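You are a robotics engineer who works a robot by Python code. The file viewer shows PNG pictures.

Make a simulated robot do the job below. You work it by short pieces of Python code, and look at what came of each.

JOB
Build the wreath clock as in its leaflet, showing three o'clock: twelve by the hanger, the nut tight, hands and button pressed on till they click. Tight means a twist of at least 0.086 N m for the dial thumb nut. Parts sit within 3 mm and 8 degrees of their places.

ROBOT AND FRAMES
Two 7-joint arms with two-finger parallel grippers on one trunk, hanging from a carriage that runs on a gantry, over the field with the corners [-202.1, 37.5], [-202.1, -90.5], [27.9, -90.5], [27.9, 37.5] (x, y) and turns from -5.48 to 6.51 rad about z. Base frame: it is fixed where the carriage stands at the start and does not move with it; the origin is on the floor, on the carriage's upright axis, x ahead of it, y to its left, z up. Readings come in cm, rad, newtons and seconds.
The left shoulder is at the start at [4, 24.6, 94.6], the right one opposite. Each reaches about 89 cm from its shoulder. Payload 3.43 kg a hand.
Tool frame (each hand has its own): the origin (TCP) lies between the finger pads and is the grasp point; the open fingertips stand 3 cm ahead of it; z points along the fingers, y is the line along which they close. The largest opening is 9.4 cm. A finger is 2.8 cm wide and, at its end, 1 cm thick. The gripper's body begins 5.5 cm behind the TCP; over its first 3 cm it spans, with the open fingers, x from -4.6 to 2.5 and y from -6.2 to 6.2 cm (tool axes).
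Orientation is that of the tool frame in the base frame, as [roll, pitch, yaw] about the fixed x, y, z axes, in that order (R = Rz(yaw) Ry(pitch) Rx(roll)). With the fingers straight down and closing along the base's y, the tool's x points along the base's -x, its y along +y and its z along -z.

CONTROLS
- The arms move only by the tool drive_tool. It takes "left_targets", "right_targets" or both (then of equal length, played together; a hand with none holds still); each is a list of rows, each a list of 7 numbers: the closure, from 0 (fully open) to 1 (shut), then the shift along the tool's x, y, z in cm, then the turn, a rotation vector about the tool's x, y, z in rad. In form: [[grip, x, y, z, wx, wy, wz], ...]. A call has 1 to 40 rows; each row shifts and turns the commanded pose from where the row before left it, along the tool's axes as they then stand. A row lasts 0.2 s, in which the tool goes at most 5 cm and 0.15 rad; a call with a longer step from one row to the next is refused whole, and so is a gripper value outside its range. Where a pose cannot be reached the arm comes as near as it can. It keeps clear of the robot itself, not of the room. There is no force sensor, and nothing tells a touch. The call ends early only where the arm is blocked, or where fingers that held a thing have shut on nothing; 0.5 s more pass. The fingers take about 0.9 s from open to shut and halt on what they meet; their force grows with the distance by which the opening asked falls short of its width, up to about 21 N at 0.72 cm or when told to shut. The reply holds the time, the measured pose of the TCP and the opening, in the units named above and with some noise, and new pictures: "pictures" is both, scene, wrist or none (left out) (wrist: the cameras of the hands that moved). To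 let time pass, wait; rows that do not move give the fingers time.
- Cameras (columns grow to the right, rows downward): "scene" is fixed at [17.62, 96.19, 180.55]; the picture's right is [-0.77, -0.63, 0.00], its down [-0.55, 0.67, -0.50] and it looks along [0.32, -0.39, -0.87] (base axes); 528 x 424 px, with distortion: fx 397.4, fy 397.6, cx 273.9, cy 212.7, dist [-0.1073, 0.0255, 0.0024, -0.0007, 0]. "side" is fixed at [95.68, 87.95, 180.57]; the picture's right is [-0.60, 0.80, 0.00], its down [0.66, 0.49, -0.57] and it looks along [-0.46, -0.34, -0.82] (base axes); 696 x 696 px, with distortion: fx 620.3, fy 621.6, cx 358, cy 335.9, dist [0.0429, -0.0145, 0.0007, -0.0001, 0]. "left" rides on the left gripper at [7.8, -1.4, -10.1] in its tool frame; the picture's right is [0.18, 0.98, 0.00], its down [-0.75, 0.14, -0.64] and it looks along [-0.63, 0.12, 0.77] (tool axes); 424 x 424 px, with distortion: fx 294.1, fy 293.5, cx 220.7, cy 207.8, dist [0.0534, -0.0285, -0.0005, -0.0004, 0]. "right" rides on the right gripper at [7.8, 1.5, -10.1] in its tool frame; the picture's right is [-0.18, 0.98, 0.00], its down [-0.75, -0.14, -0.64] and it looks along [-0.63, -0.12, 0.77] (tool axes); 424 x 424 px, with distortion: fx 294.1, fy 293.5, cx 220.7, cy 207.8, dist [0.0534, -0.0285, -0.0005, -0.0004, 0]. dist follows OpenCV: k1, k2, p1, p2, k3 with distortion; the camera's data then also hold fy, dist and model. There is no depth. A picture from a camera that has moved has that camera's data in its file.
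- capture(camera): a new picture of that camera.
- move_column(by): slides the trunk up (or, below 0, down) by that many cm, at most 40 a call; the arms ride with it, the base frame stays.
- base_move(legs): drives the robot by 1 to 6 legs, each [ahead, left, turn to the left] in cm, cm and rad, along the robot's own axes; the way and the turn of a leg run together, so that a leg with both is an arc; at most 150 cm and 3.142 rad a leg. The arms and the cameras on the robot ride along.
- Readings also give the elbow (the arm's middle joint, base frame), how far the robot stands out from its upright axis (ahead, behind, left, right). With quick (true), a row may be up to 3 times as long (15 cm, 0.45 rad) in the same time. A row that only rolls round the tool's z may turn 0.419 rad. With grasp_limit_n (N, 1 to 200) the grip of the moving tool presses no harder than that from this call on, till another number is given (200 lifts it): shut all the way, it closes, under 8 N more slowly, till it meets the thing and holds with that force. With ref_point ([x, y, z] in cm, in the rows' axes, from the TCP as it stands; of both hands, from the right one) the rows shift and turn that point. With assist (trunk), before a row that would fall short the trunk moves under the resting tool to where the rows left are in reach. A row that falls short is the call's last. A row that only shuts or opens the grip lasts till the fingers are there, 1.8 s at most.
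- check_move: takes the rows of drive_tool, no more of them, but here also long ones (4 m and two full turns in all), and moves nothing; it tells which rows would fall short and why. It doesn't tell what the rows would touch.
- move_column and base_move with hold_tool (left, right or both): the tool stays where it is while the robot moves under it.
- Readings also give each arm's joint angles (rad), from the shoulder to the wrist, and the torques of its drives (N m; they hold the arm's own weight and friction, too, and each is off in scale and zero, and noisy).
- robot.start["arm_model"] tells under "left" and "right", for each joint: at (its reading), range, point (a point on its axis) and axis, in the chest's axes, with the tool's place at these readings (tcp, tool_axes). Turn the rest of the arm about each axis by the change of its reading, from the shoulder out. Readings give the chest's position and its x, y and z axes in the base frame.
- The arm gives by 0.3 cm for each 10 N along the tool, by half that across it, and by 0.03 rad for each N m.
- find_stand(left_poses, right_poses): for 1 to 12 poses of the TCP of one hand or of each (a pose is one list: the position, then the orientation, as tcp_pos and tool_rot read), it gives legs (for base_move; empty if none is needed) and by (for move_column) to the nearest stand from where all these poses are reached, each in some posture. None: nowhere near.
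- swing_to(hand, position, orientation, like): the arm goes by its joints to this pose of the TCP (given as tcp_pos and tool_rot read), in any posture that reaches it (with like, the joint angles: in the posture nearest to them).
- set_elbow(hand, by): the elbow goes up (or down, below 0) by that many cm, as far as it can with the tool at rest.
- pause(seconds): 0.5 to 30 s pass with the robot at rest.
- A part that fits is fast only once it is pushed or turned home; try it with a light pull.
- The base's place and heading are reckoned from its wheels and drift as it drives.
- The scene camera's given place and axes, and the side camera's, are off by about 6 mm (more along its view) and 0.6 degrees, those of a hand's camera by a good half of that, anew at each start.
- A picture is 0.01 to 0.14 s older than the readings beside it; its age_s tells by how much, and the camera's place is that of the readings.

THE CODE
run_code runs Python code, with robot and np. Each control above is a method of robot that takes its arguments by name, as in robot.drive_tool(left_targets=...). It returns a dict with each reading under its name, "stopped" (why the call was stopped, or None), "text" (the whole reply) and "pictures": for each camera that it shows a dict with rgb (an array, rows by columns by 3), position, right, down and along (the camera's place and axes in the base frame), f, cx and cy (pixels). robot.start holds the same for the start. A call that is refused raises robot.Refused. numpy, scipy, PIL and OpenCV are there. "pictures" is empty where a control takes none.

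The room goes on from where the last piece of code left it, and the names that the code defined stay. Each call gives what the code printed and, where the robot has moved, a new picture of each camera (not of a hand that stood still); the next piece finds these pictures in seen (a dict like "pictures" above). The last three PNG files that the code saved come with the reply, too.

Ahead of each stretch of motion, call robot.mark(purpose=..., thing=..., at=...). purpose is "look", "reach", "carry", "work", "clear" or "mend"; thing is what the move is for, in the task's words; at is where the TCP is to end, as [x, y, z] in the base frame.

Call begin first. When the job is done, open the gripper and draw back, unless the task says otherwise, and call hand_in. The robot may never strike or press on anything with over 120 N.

Request:
begin()

```text
The code runs in /workdir/runs/start0.
t: 0.0
left_tcp_pos: [42.0, 48.34, 111.08]
left_tool_rot: [-3.14, 0.0, -3.141]
left_width: 9.43
left_joint angles: [2.709, 0.026, 2.548, 1.155, -1.401, 1.791, 1.187]
left_joint torques: [16.02, -5.99, -2.05, -7.72, -0.09, -0.07, -0.03]
left_elbow: [20.41, 27.39, 124.23]
right_tcp_pos: [38.65, 6.62, 115.6]
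right_tool_rot: [3.141, 0.0, -3.142]
right_width: 9.39
right_joint angles: [2.635, -0.082, -2.194, 0.988, 1.063, 1.984, -1.216]
right_joint torques: [10.93, 5.77, 4.3, -4.66, -0.15, -0.19, 0.04]
right_elbow: [21.79, -19.3, 123.22]
trunk travel left (down, up): [-33.9, 44.2]
robot x, y, heading: [-0.11, 0.55, -0.001]
stands out: [50.1, 9.4, 54.7, 31.1]
chest position: [-0.07, -0.08, 94.62]
chest axes: [[1.0, 0.0, 0.0], [0.0, 1.0, 0.0], [0.0, 0.0, 1.0]]
at 0 s; pictures: scene, right, left, side
```

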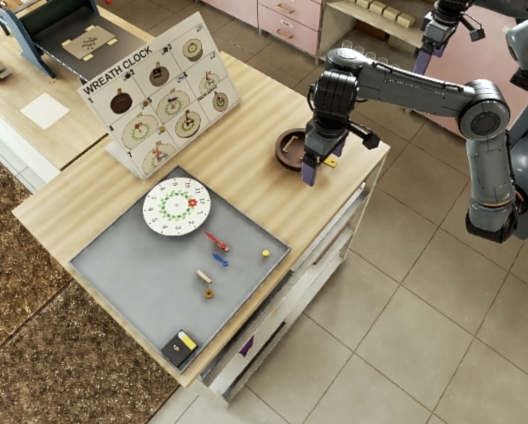

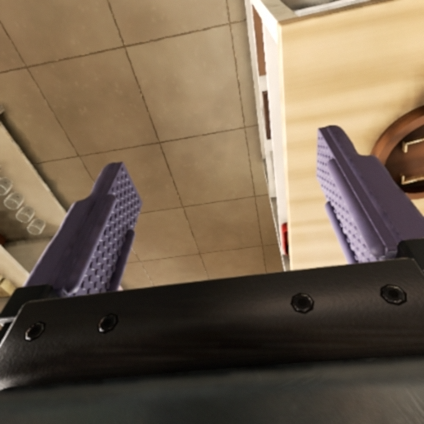

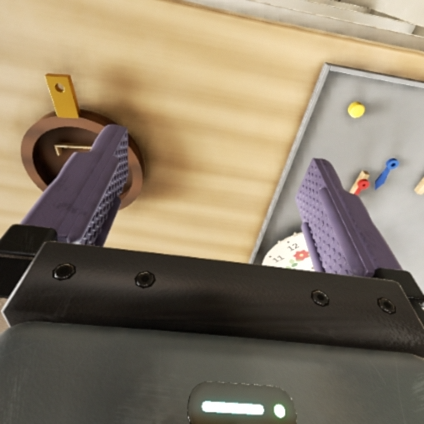

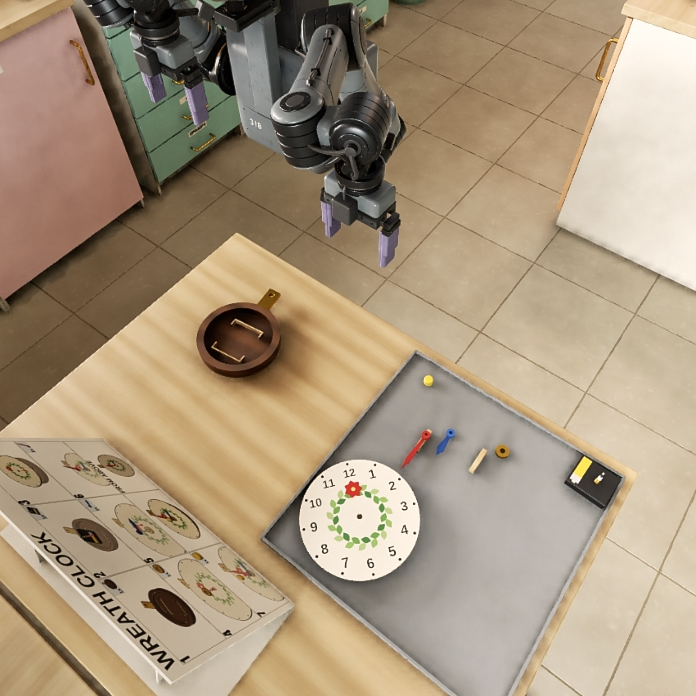

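```python
import cv2, json
from PIL import Image
S=robot.start
print(S.keys())
print(S['text'])
print(json.dumps(S['arm_model'],default=lambda o:o.tolist()))
for k,v in S['pictures'].items():
    print(k,{a:(b if a!='rgb' else b.shape) for a,b in v.items()})
def crop(p,box,scale,name):
    im=Image.fromarray(p['rgb'] if isinstance(p,dict) else p).crop(box)
    im=im.resize((int(im.width*scale),int(im.height*scale)),Image.LANCZOS)
    im.save(name)
crop(S['pictures']['scene'],(70,0,250,190),5,'a.png')
crop(S['pictures']['side'],(0,420,310,696),3.5,'b.png')
crop(S['pictures']['side'],(380,350,640,530),4,'c.png')
```

```text
dict_keys(['stopped', 'text', 't', 'left_tcp_pos', 'left_tool_rot', 'left_width', 'left_joint angles', 'left_joint torques', 'left_elbow', 'right_tcp_pos', 'right_tool_rot', 'right_width', 'right_joint angles', 'right_joint torques', 'right_elbow', 'trunk travel left (down, up)', 'robot x, y, heading', 'stands out', 'chest position', 'chest axes', 'pictures', 'arm_model'])
t: 0.0
left_tcp_pos: [42.0, 48.34, 111.08]
left_tool_rot: [-3.14, 0.0, -3.141]
left_width: 9.43
left_joint angles: [2.709, 0.026, 2.548, 1.155, -1.401, 1.791, 1.187]
left_joint torques: [16.02, -5.99, -2.05, -7.72, -0.09, -0.07, -0.03]
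left_elbow: [20.41, 27.39, 124.23]
right_tcp_pos: [38.65, 6.62, 115.6]
right_tool_rot: [3.141, 0.0, -3.142]
right_width: 9.39
right_joint angles: [2.635, -0.082, -2.194, 0.988, 1.063, 1.984, -1.216]
right_joint torques: [10.93, 5.77, 4.3, -4.66, -0.15, -0.19, 0.04]
right_elbow: [21.79, -19.3, 123.22]
trunk travel left (down, up): [-33.9, 44.2]
robot x, y, heading: [-0.11, 0.55, -0.001]
stands out: [50.1, 9.4, 54.7, 31.1]
chest position: [-0.07, -0.08, 94.62]
chest axes: [[1.0, 0.0, 0.0], [0.0, 1.0, 0.0], [0.0, 0.0, 1.0]]
{"left": {"at": [2.70945, 0.02583, 2.54853, 1.15488, -1.4008, 1.79001, 1.18752], "range": [[-1.15192, 2.96706], [-0.40143, 2.56563], [-2.56563, 2.56563], [0.03491, 2.51327], [-1.46608, 1.46608], [-2.00713, 2.00713], [-3.00197, 3.00197]], "point": [[4.0, 17.32, 0.0], [4.0, 24.62, 0.0], [8.25, 24.88, 9.23], [20.52, 27.24, 29.63], [44.9, 41.37, 33.73], [42.05, 48.44, 35.44], [42.05, 48.45, 29.94]], "axis": [[0.0, -1.0, 0.0], [-0.9081, 0.0, 0.4188], [-0.4186, -0.0258, -0.9078], [-0.5165, 0.829, 0.2146], [-0.0811, 0.2021, -0.976], [-0.9275, -0.3737, -0.0003], [-0.0002, -0.0004, 1.0]], "slides": [false, false, false, false, false, false, false], "tcp": [42.05, 48.45, 16.44], "tool_axes": [[-1.0, 0.0003, -0.0002], [0.0003, 1.0, 0.0004], [0.0002, 0.0004, -1.0]]}, "right": {"at": [2.63615, -0.08168, -2.19475, 0.98786, 1.06325, 1.98444, -1.21684], "range": [[-1.15192, 2.96706], [-0.40143, 2.56563], [-2.56563, 2.56563], [0.03491, 2.51327], [-1.46608, 1.46608], [-2.00713, 2.00713], [-3.00197, 3.00197]], "point": [[4.0, -17.32, 0.0], [4.0, -24.62, 0.0], [8.91, -23.79, 8.87], [21.85, -19.33, 28.48], [41.13, -0.12, 36.88], [38.65, 6.59, 40.02], [38.65, 6.59, 34.52]], "axis": [[0.0, -1.0, 0.0], [0.8749, 0.0, -0.4843], [0.4826, 0.0815, 0.872], [-0.7331, 0.5823, 0.3513],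 [0.1392, -0.3772, 0.9156], [-0.9381, -0.3464, -0.0001], [0.0001, 0.0001, -1.0]], "slides": [false, false, false, false, false, false, false], "tcp": [38.65, 6.59, 21.02], "tool_axes": [[-1.0, 0.0002, -0.0001], [0.0002, 1.0, 0.0001], [0.0001, 0.0001, -1.0]]}}
scene {'position': array([ 17.62,  96.19, 180.55]), 'right': array([-0.773 , -0.6345,  0.    ]), 'down': array([-0.5501,  0.6701, -0.4983]), 'along': array([ 0.3162, -0.3852, -0.867 ]), 'f': 397.4, 'cx': 273.9, 'cy': 212.7, 'fy': 397.6, 'dist': array([-0.1073,  0.0255,  0.0024, -0.0007,  0.    ]), 'model': 'radial', 'age_s': 0.079, 'rgb': (424, 528, 3)}
right {'position': array([ 30.83,   8.19, 125.66]), 'right': array([ 0.1845,  0.9829, -0.0013]), 'down': array([ 0.7544, -0.1408,  0.641 ]), 'along': array([ 0.6299, -0.1192, -0.7675]), 'f': 294.1, 'cx': 220.7, 'cy': 207.8, 'fy': 293.5, 'dist': array([ 0.0534, -0.0285, -0.0005, -0.0004,  0.    ]), 'model': 'radial', 'age_s': 0.018, 'rgb': (424, 424, 3)}
left {'position': array([ 34.32,  47.04, 121.24]), 'right': array([-1.827e-01,  9.832e-01,  5.000e-04]), 'down': array([0.7539, 0.1397, 0.6419]), 'along': array([ 0.631 ,  0.1177, -0.7668]), 'f': 294.1, 'cx': 220.7, 'cy': 207.8, 'fy': 293.5, 'dist': array([ 0.0534, -0.0285, -0.0005, -0.0004,  0.    ]), 'model': 'radial', 'age_s': 0.025, 'rgb': (424, 424, 3)}
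side {'position': array([ 95.68,  87.95, 180.57]), 'right': array([-0.5997,  0.8002,  0.    ]), 'down': array([ 0.6578,  0.4931, -0.5693]), 'along': array([-0.4556, -0.3415, -0.8221]), 'f': 620.3, 'cx': 358.0, 'cy': 335.9, 'fy': 621.6, 'dist': array([ 0.0429, -0.0145,  0.0007, -0.0001,  0.    ]), 'model': 'radial', 'age_s': 0.047, 'rgb': (696, 696, 3)}
at 0 s; pictures: a.png, b.png, c.png
```

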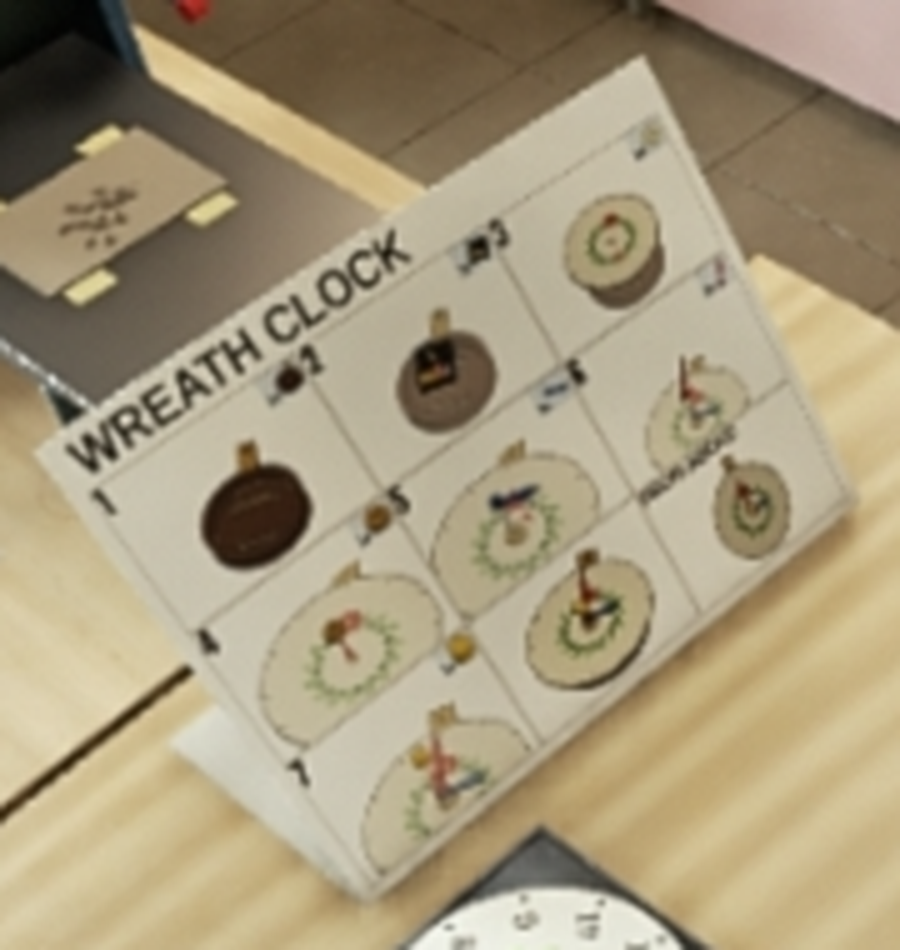

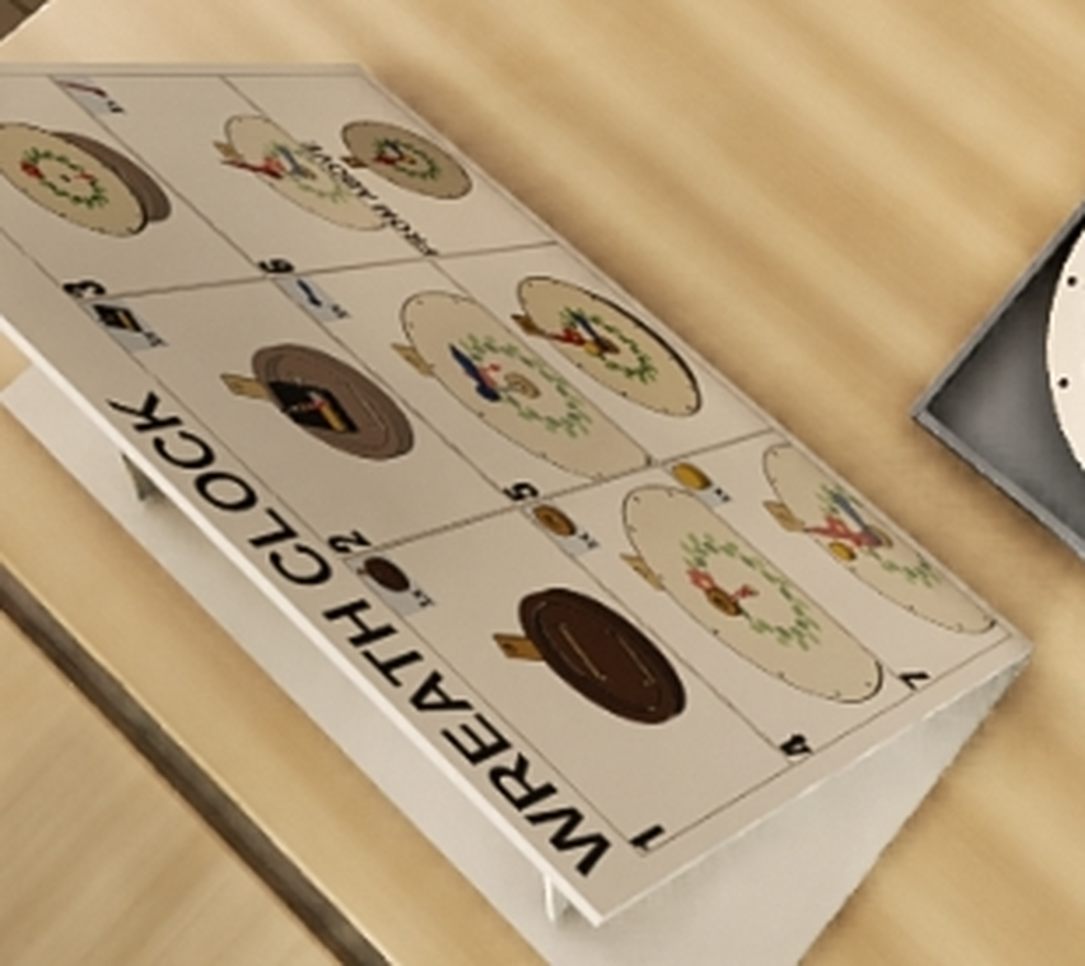

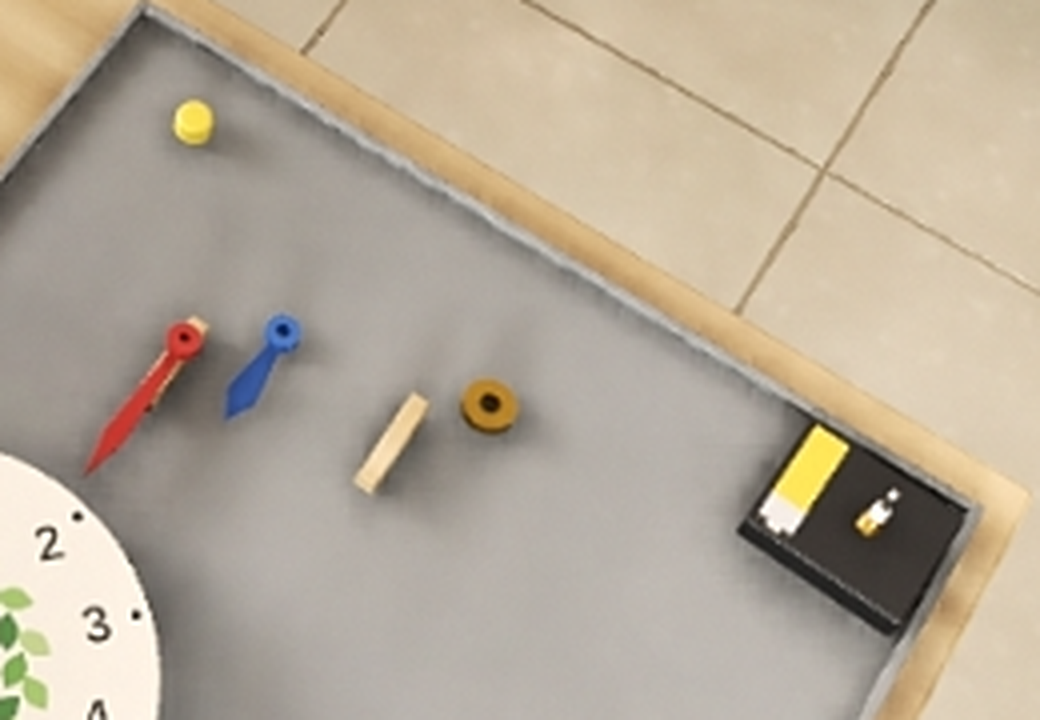

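```python
from scipy.spatial.transform import Rotation as Rot
def avg(cam,n=8):
    ps=[robot.capture(camera=cam)['pictures'][cam] for _ in range(n)]
    p=dict(ps[0]); p['rgb']=np.clip(np.mean([q['rgb'].astype(float) for q in ps],0)+0.5,0,255).astype(np.uint8)
    for k in ['position','right','down','along']:
        p[k]=np.mean([q[k] for q in ps],0)
    return p
def KD(p): return np.array([[p['f'],0,p['cx']],[0,p['fy'],p['cy']],[0,0,1.]]),np.array(p['dist'],float)
def Rc(p):
    M=np.array([p['right'],p['down'],p['along']]).T
    U,_,Vt=np.linalg.svd(M); return U@Vt
def ray(p,uv):
    K,D=KD(p)
    x=cv2.undistortPointsIter(np.array([[uv]],float),K,D,None,None,(cv2.TERM_CRITERIA_COUNT+cv2.TERM_CRITERIA_EPS,50,1e-9))[0,0]
    d=Rc(p)@np.array([x[0],x[1],1.]); return np.array(p['position'],float),d/np.linalg.norm(d)
def onz(p,uv,z):
    o,d=ray(p,uv); return o+d*(z-o[2])/d[2]
def proj(p,P):
    K,D=KD(p); P=np.atleast_2d(np.array(P,float))
    Q=(P-p['position'])@Rc(p)
    return cv2.projectPoints(Q,np.zeros(3),np.zeros(3),K,D)[0][:,0]
def tri(obs):
    A=np.zeros((3,3));b=np.zeros(3);rs=[ray(p,uv) for p,uv in obs]
    for o,d in rs:
        M=np.eye(3)-np.outer(d,d);A+=M;b+=M@o
    X=np.linalg.solve(A,b)
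    return X,[round(float(np.linalg.norm(np.cross(X-o,d))),2) for o,d in rs]
np.set_printoptions(precision=3,suppress=True)
r=robot.capture(camera='scene'); print(r['text'])
P0={c:avg(c,8) for c in ['scene','side','left','right']}
r=robot.capture(camera='scene'); print(r['text'])
def rect(p,pts,W,H,name):
    Hm=cv2.getPerspectiveTransform(np.float32(pts),np.float32([[0,0],[W,0],[W,H],[0,H]]))
    Image.fromarray(cv2.warpPerspective(p['rgb'],Hm,(W,H),flags=cv2.INTER_LANCZOS4)).save(name)
rect(P0['scene'],[[70+36/5,452/5],[70+643/5,55/5],[70+858/5,505/5],[70+372/5,900/5]],1200,1000,'a.png')
rect(P0['side'],[[600/3.5,420+920/3.5],[-75,436],[360/3.5,420+65/3.5],[1032/3.5,420+645/3.5]],1200,1000,'b.png')
crop(P0['side'],(185,280,295,390),9,'c.png')
```

```text
taken
taken
at 0 s; pictures: a.png, b.png, c.png
```

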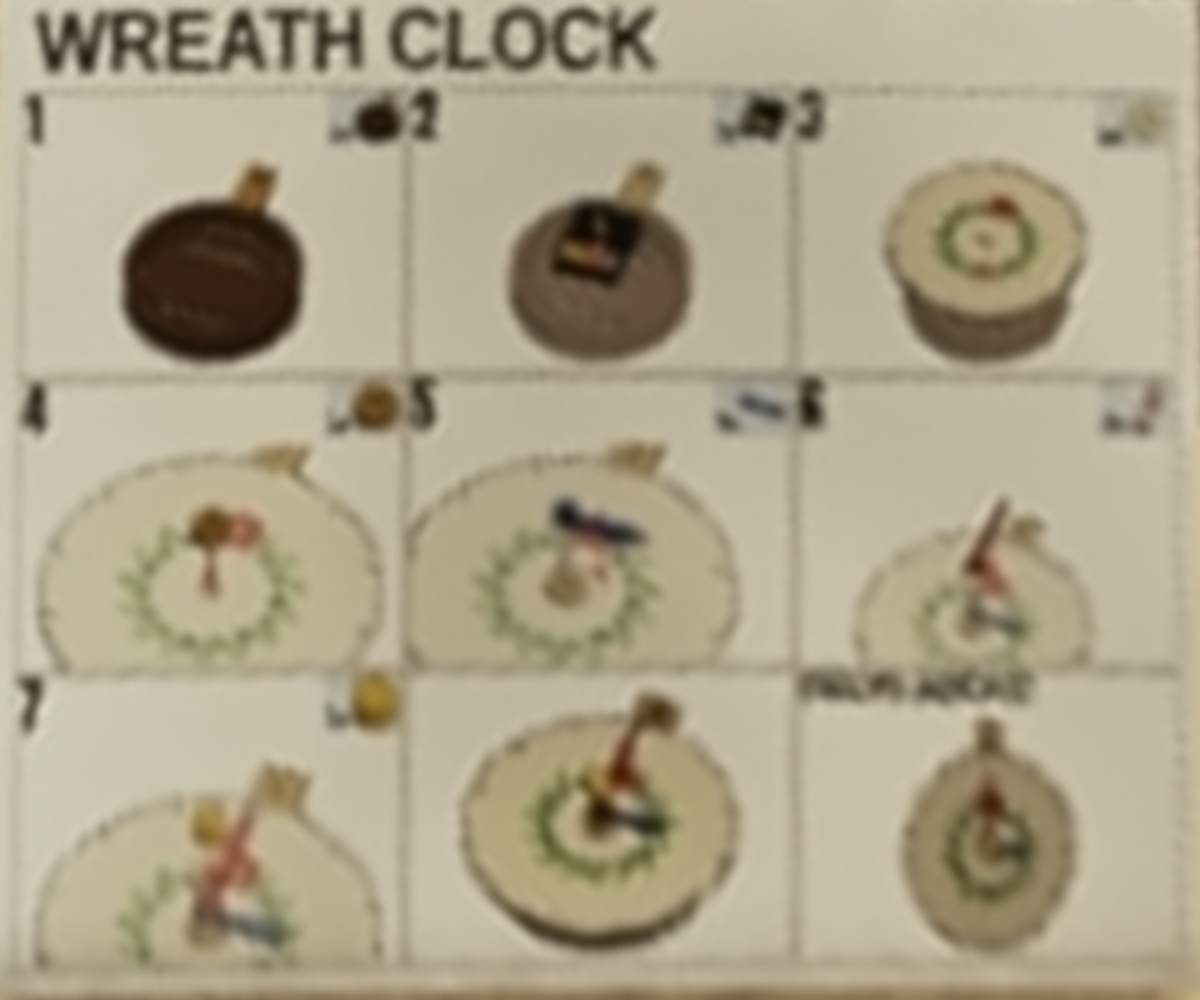

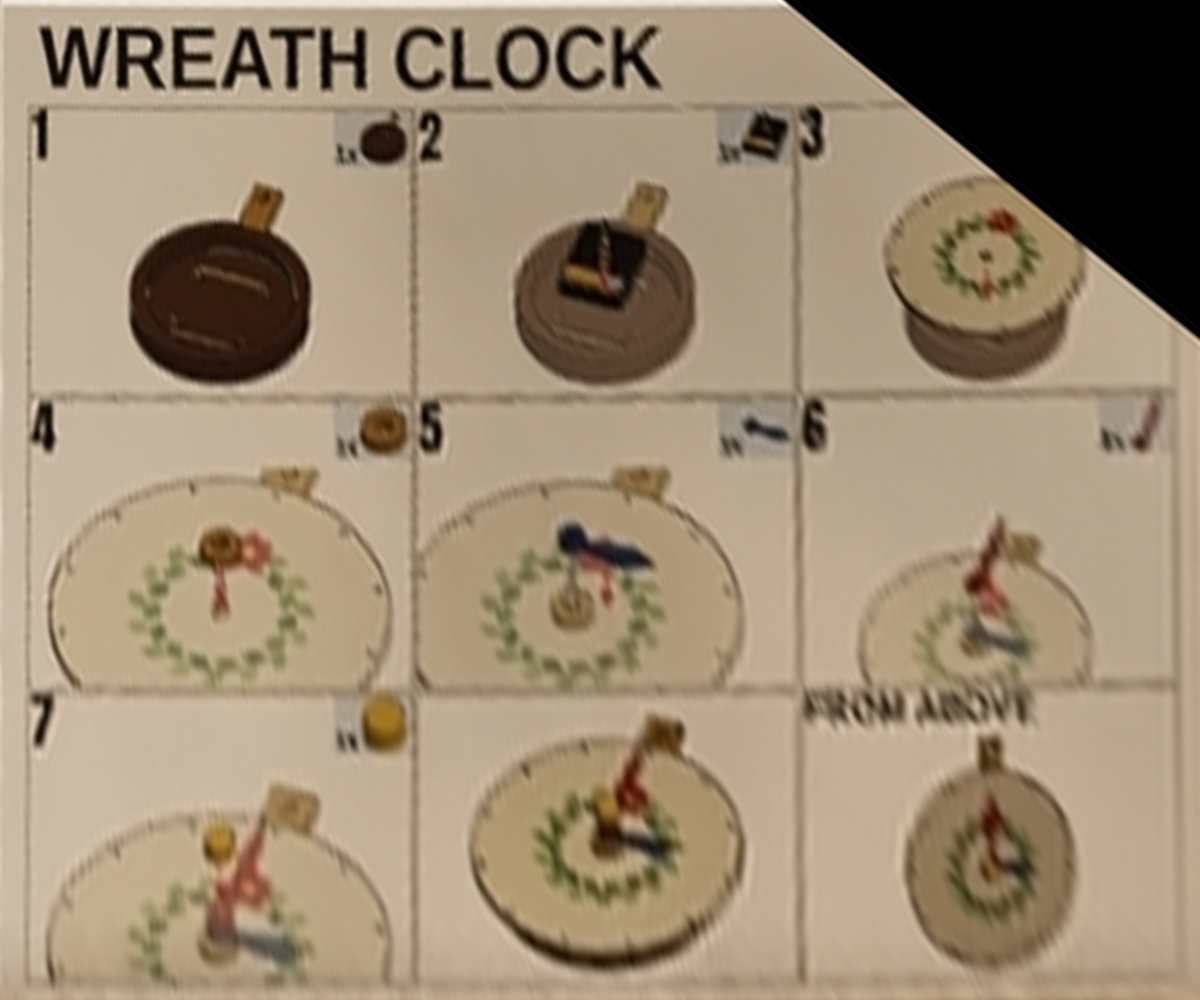

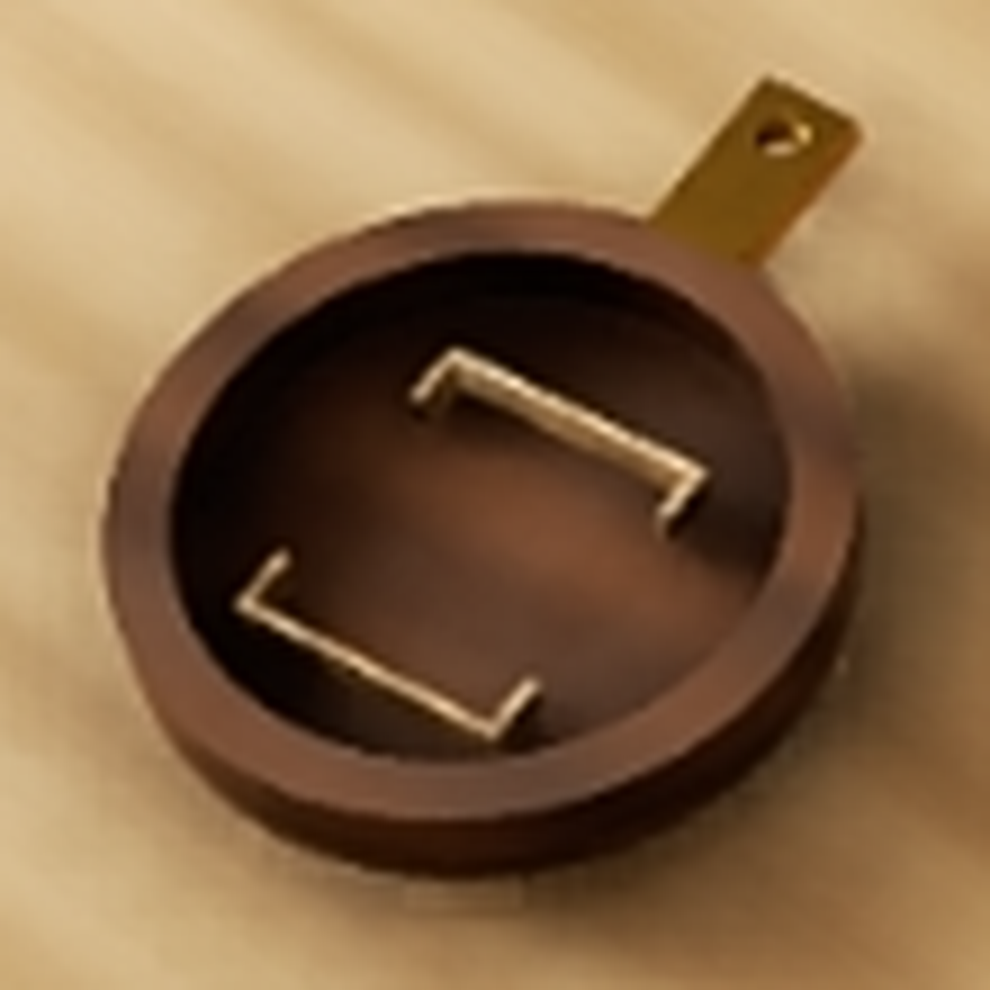

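```python
from PIL import ImageDraw
def zoom(p,box,scale,name=None,pts=None,grid=10,gamma=1.0,lines=None):
    a=p['rgb'] if isinstance(p,dict) else p
    if gamma!=1: a=(255*(a/255.)**gamma).astype(np.uint8)
    im=Image.fromarray(a).crop(box)
    im=im.resize((int(im.width*scale),int(im.height*scale)),Image.BICUBIC)
    d=ImageDraw.Draw(im)
    f=lambda u,v:((u-box[0]+.5)*scale,(v-box[1]+.5)*scale)
    if grid:
        for u in range(-(-box[0]//grid)*grid,box[2],grid):
            x=f(u,0)[0]; d.line([(x,0),(x,8)],fill=(0,255,255)); d.text((x+2,8),str(u),fill=(0,255,255))
            for v in range(-(-box[1]//grid)*grid,box[3],grid):
                x,y=f(u,v); d.rectangle([x-1,y-1,x,y],fill=(0,255,255))
        for v in range(-(-box[1]//grid)*grid,box[3],grid):
            y=f(0,v)[1]; d.line([(0,y),(8,y)],fill=(0,255,255)); d.text((10,y-5),str(v),fill=(0,255,255))
    if pts is not None:
        for u,v in pts:
            x,y=f(u,v); d.line([(x-5,y),(x+5,y)],fill=(255,0,255)); d.line([(x,y-5),(x,y+5)],fill=(255,0,255))
    if lines is not None:
        for L in lines: d.line([f(u,v) for u,v in L],fill=(0,255,0))
    if name: im.save(name)
    return im
zoom(P0['scene'],(130,160,300,380),5,'a.png')
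zoom(P0['left'],(310,50,424,220),7,'b.png')
zoom(P0['left'],(10,60,160,220),7,'c.png',gamma=.7)
```

```text
at 0 s; pictures: a.png, b.png, c.png
```

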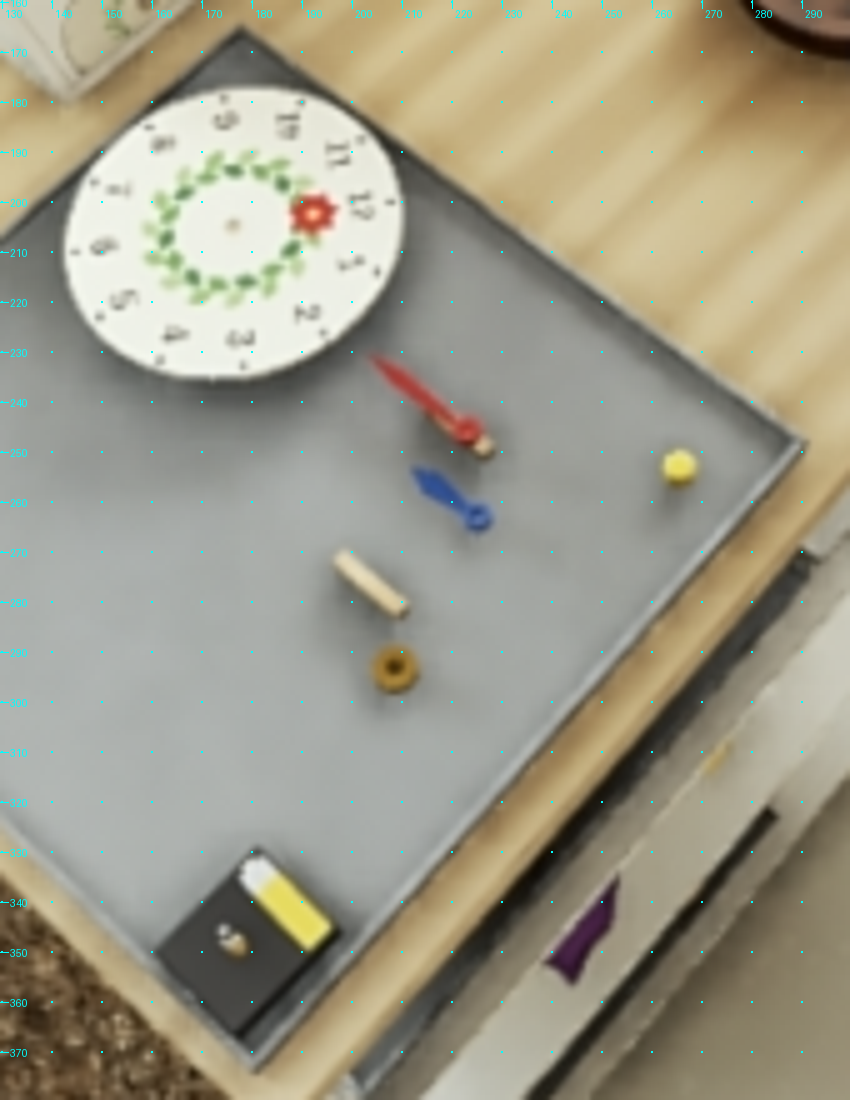

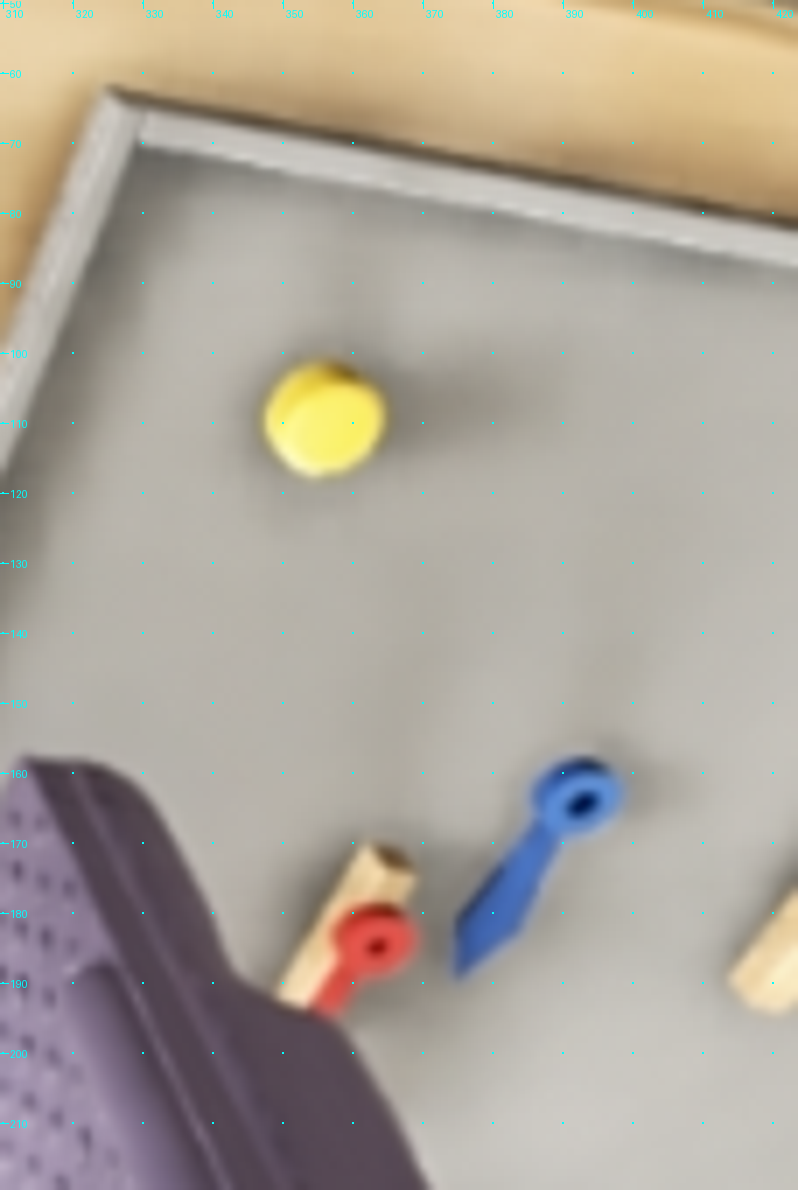

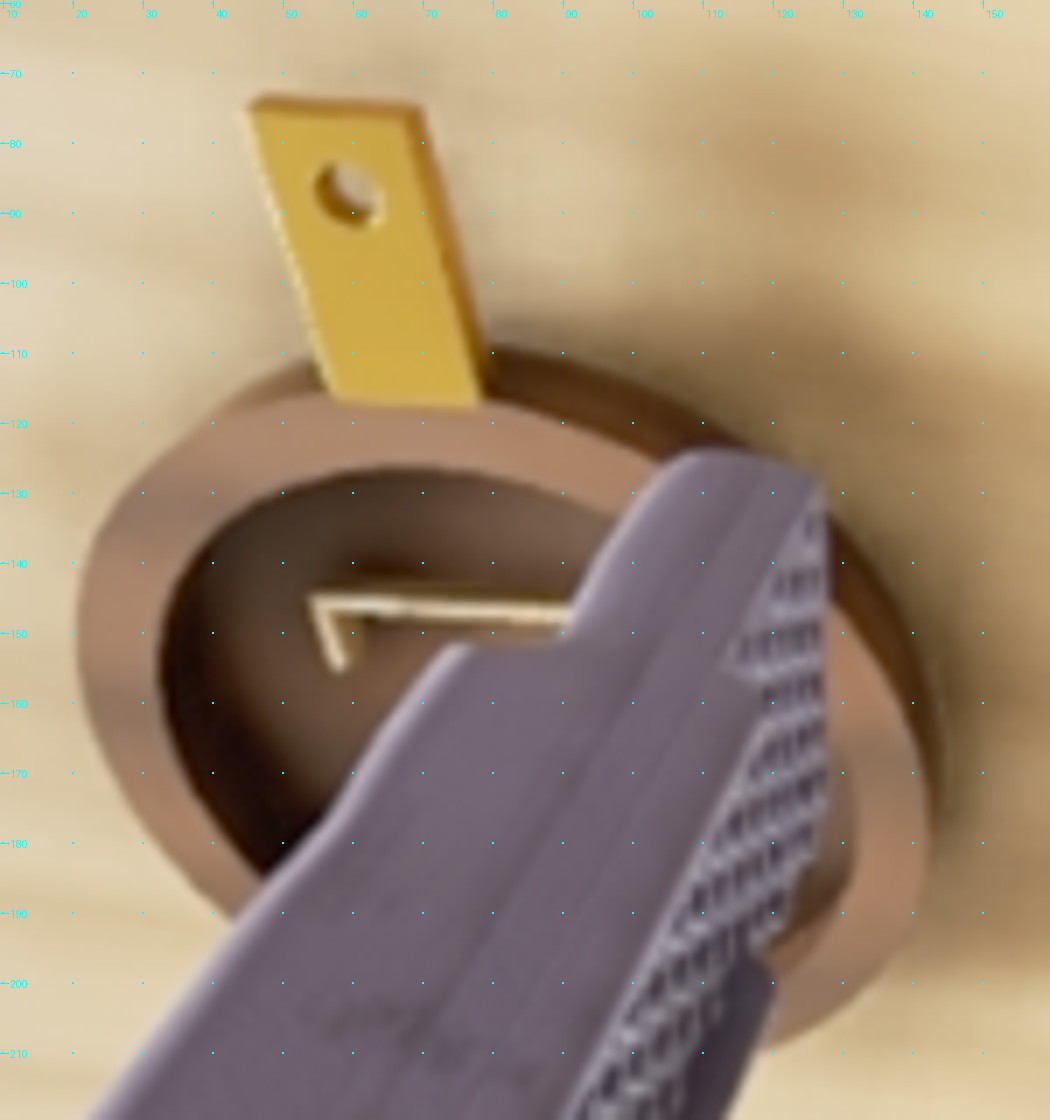

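```python
zoom(P0['side'],(555,445,640,520),12,'a.png',gamma=.7)
zoom(P0['side'],(395,365,520,485),9,'b.png')
zoom(P0['side'],(285,445,435,595),7,'c.png')
```

```text
at 0 s; pictures: a.png, b.png, c.png
```

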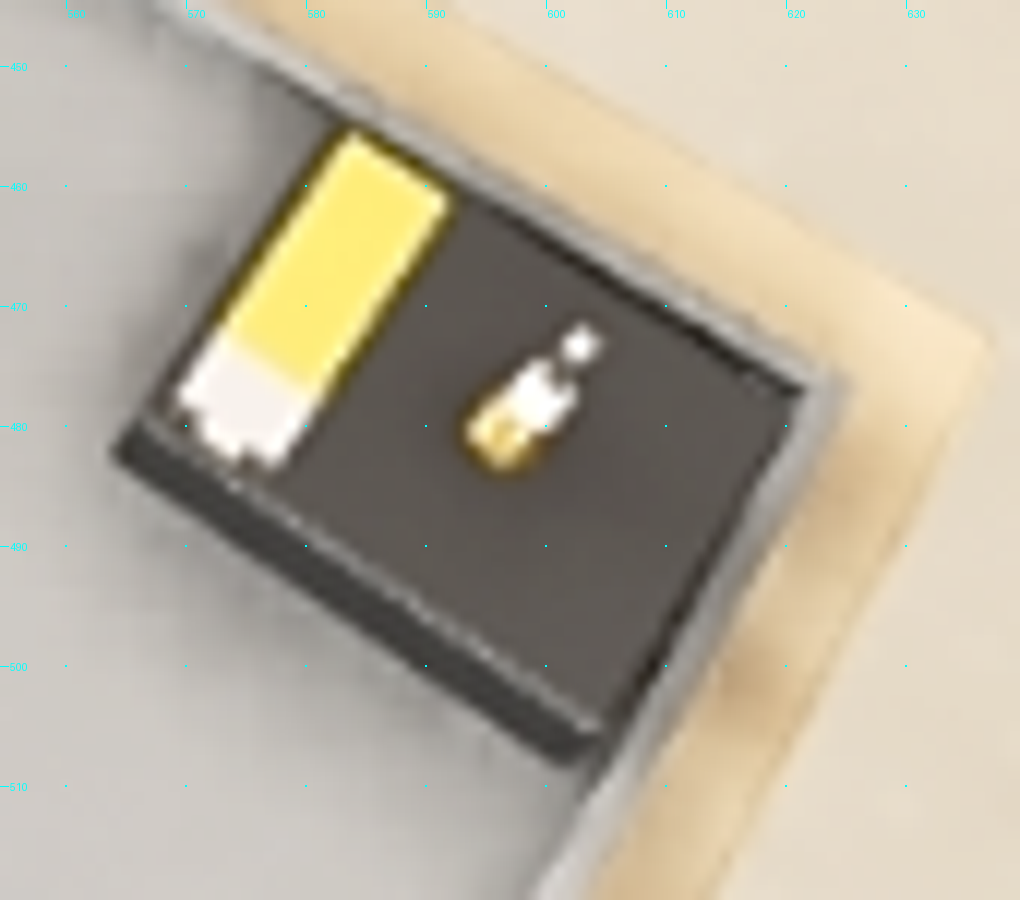

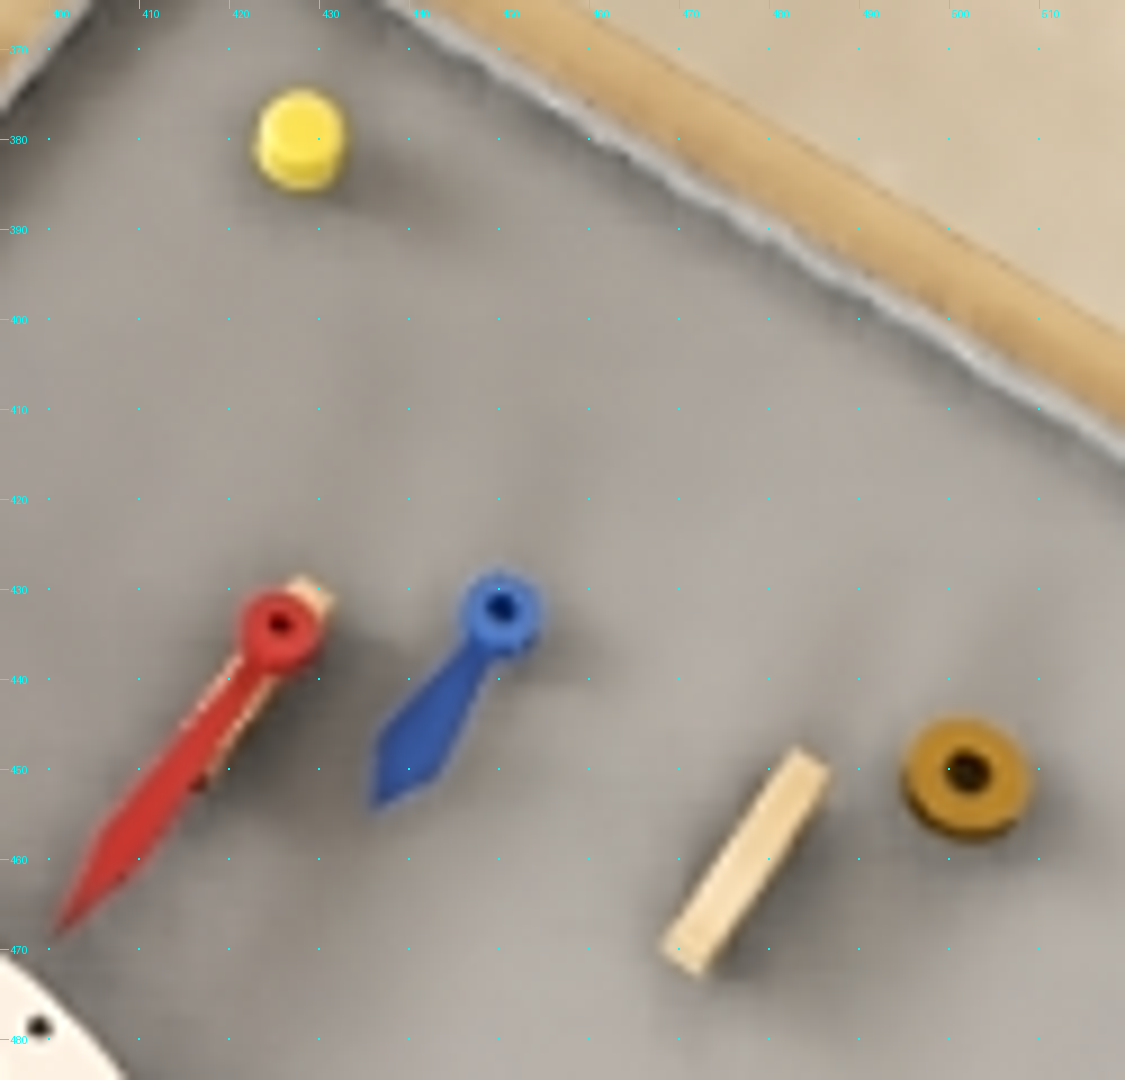

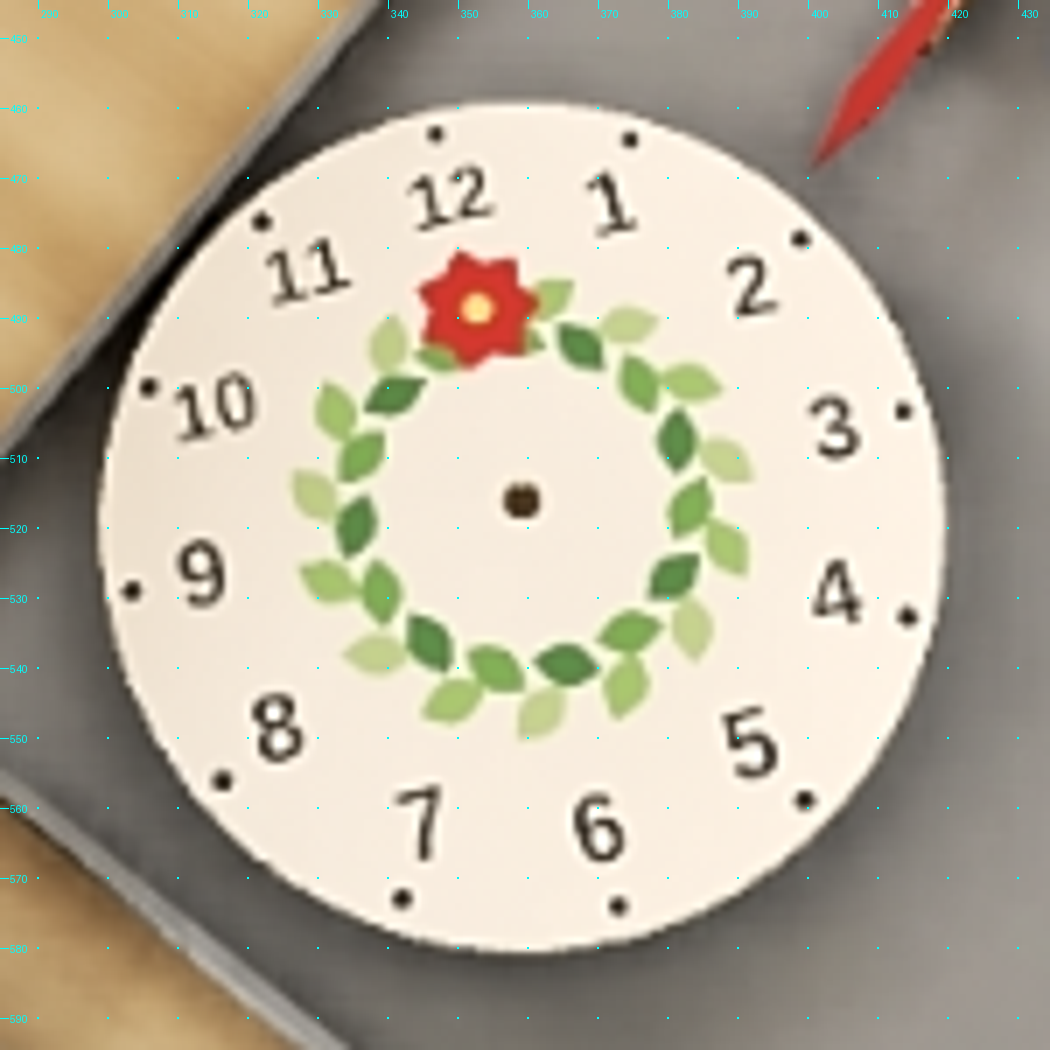

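```python
def z2p(box,scale): return lambda x,y:(box[0]+x/scale-.5,box[1]+y/scale-.5)
sc=z2p((130,160),5); l1=z2p((310,50),7); l2=z2p((10,60),7); s1=z2p((555,445),12); s2=z2p((395,365),9); s3=z2p((285,445),7); s4=z2p((185,280),9)
obs={
'button':{'scene':sc(680,465),'left':l1(328,428),'side':s2(302,130)},
'bluehole':{'scene':sc(478,517),'left':l1(583,804),'side':s2(501,608)},
'bluetip':{'scene':sc(412,467),'left':l1(458,980),'side':s2(371,812)},
'redhole':{'scene':sc(467,429),'left':l1(377,946),'side':s2(280,624)},
'redtip':{'scene':sc(368,353),'side':s2(56,940)},
'nut':{'scene':sc(394,667),'side':s2(968,773)},
'dialc':{'scene':sc(233,225),'side':s3(521,501)},
'flower':{'scene':sc(313,214),'side':s3(477,308)},
'd12':{'scene':sc(390,202),'side':s3(435,134)},
'd3':{'scene':sc(243,365),'side':s3(903,411)},
'd6':{'scene':sc(76,252),'side':s3(618,906)},
'd9':{'scene':sc(224,99),'side':s3(131,591)},
'traycorner':{'scene':sc(806,441),'left':l1(106,90),'side':(416,350.5)},
'traycorner2':{'scene':sc(254,1074),'side':s1(845,378)},
'traycorner3':{'scene':sc(241,27),'side':(260.8,537.5)},
'mvtip':{'scene':sc(223,930),'side':s1(580,343)},
'mvA':{'scene':sc(342,932),'side':s1(345,118)},
'mvB':{'scene':sc(257,847),'side':s1(140,415)},
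'mvC':{'scene':sc(155,953),'side':s1(603,733)},
'mvD':{'scene':sc(238,1036),'side':s1(808,390)},
'hanghole':{'left':l2(348,193),'side':s4(783,134)},
'hangA':{'left':l2(247,107),'side':s4(768,73)},
'hangB':{'left':l2(408,119),'side':s4(860,122)},
'brA':{'left':l2(317,603),'side':s4(455,354)},
}
for k,o in obs.items():
    print(k,*tri([(P0[c],uv) for c,uv in o.items()]))
zoom(P0['left'],(245,215,335,285),10,'a.png')
zoom(P0['scene'],(265,115,345,185),10,'b.png')
zoom(P0['right'],(354,95,424,205),8,'c.png')
```

```text
button [44.918 65.001 88.257] [0.82, 0.49, 0.46]
bluehole [50.989 73.407 87.766] [0.94, 0.53, 0.58]
bluetip [55.545 73.551 87.35 ] [0.93, 0.58, 0.53]
redhole [54.184 70.539 88.836] [0.99, 0.62, 0.57]
redtip [61.511 70.993 89.881] [0.45, 0.45]
nut [49.029 82.021 89.152] [0.57, 0.57]
dialc [71.654 70.526 91.413] [0.46, 0.46]
flower [68.897 67.305 91.332] [0.48, 0.48]
d12 [66.296 64.164 91.25 ] [0.46, 0.46]
d3 [65.28  75.844 91.269] [0.53, 0.53]
d6 [76.901 76.902 91.432] [0.53, 0.53]
d9 [77.928 65.266 91.475] [0.46, 0.46]
traycorner [40.927 59.707 87.622] [0.82, 0.57, 0.39]
traycorner2 [41.01  99.322 88.588] [0.74, 0.74]
traycorner3 [82.154 60.581 89.558] [0.41, 0.41]
mvtip [45.178 95.925 93.013] [0.61, 0.61]
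mvA [42.112 92.519 89.5  ] [0.62, 0.62]
mvB [47.65  92.245 89.895] [0.68, 0.68]
mvC [47.835 98.591 89.681] [0.66, 0.66]
mvD [42.317 98.717 90.062] [0.61, 0.61]
hanghole [47.534 32.178 89.727] [0.44, 0.44]
hangA [46.55  30.946 89.778] [0.49, 0.49]
hangB [46.302 33.196 89.689] [0.43, 0.43]
brA [55.299 30.014 88.701] [0.46, 0.46]
at 0 s; pictures: a.png, b.png, c.png
```

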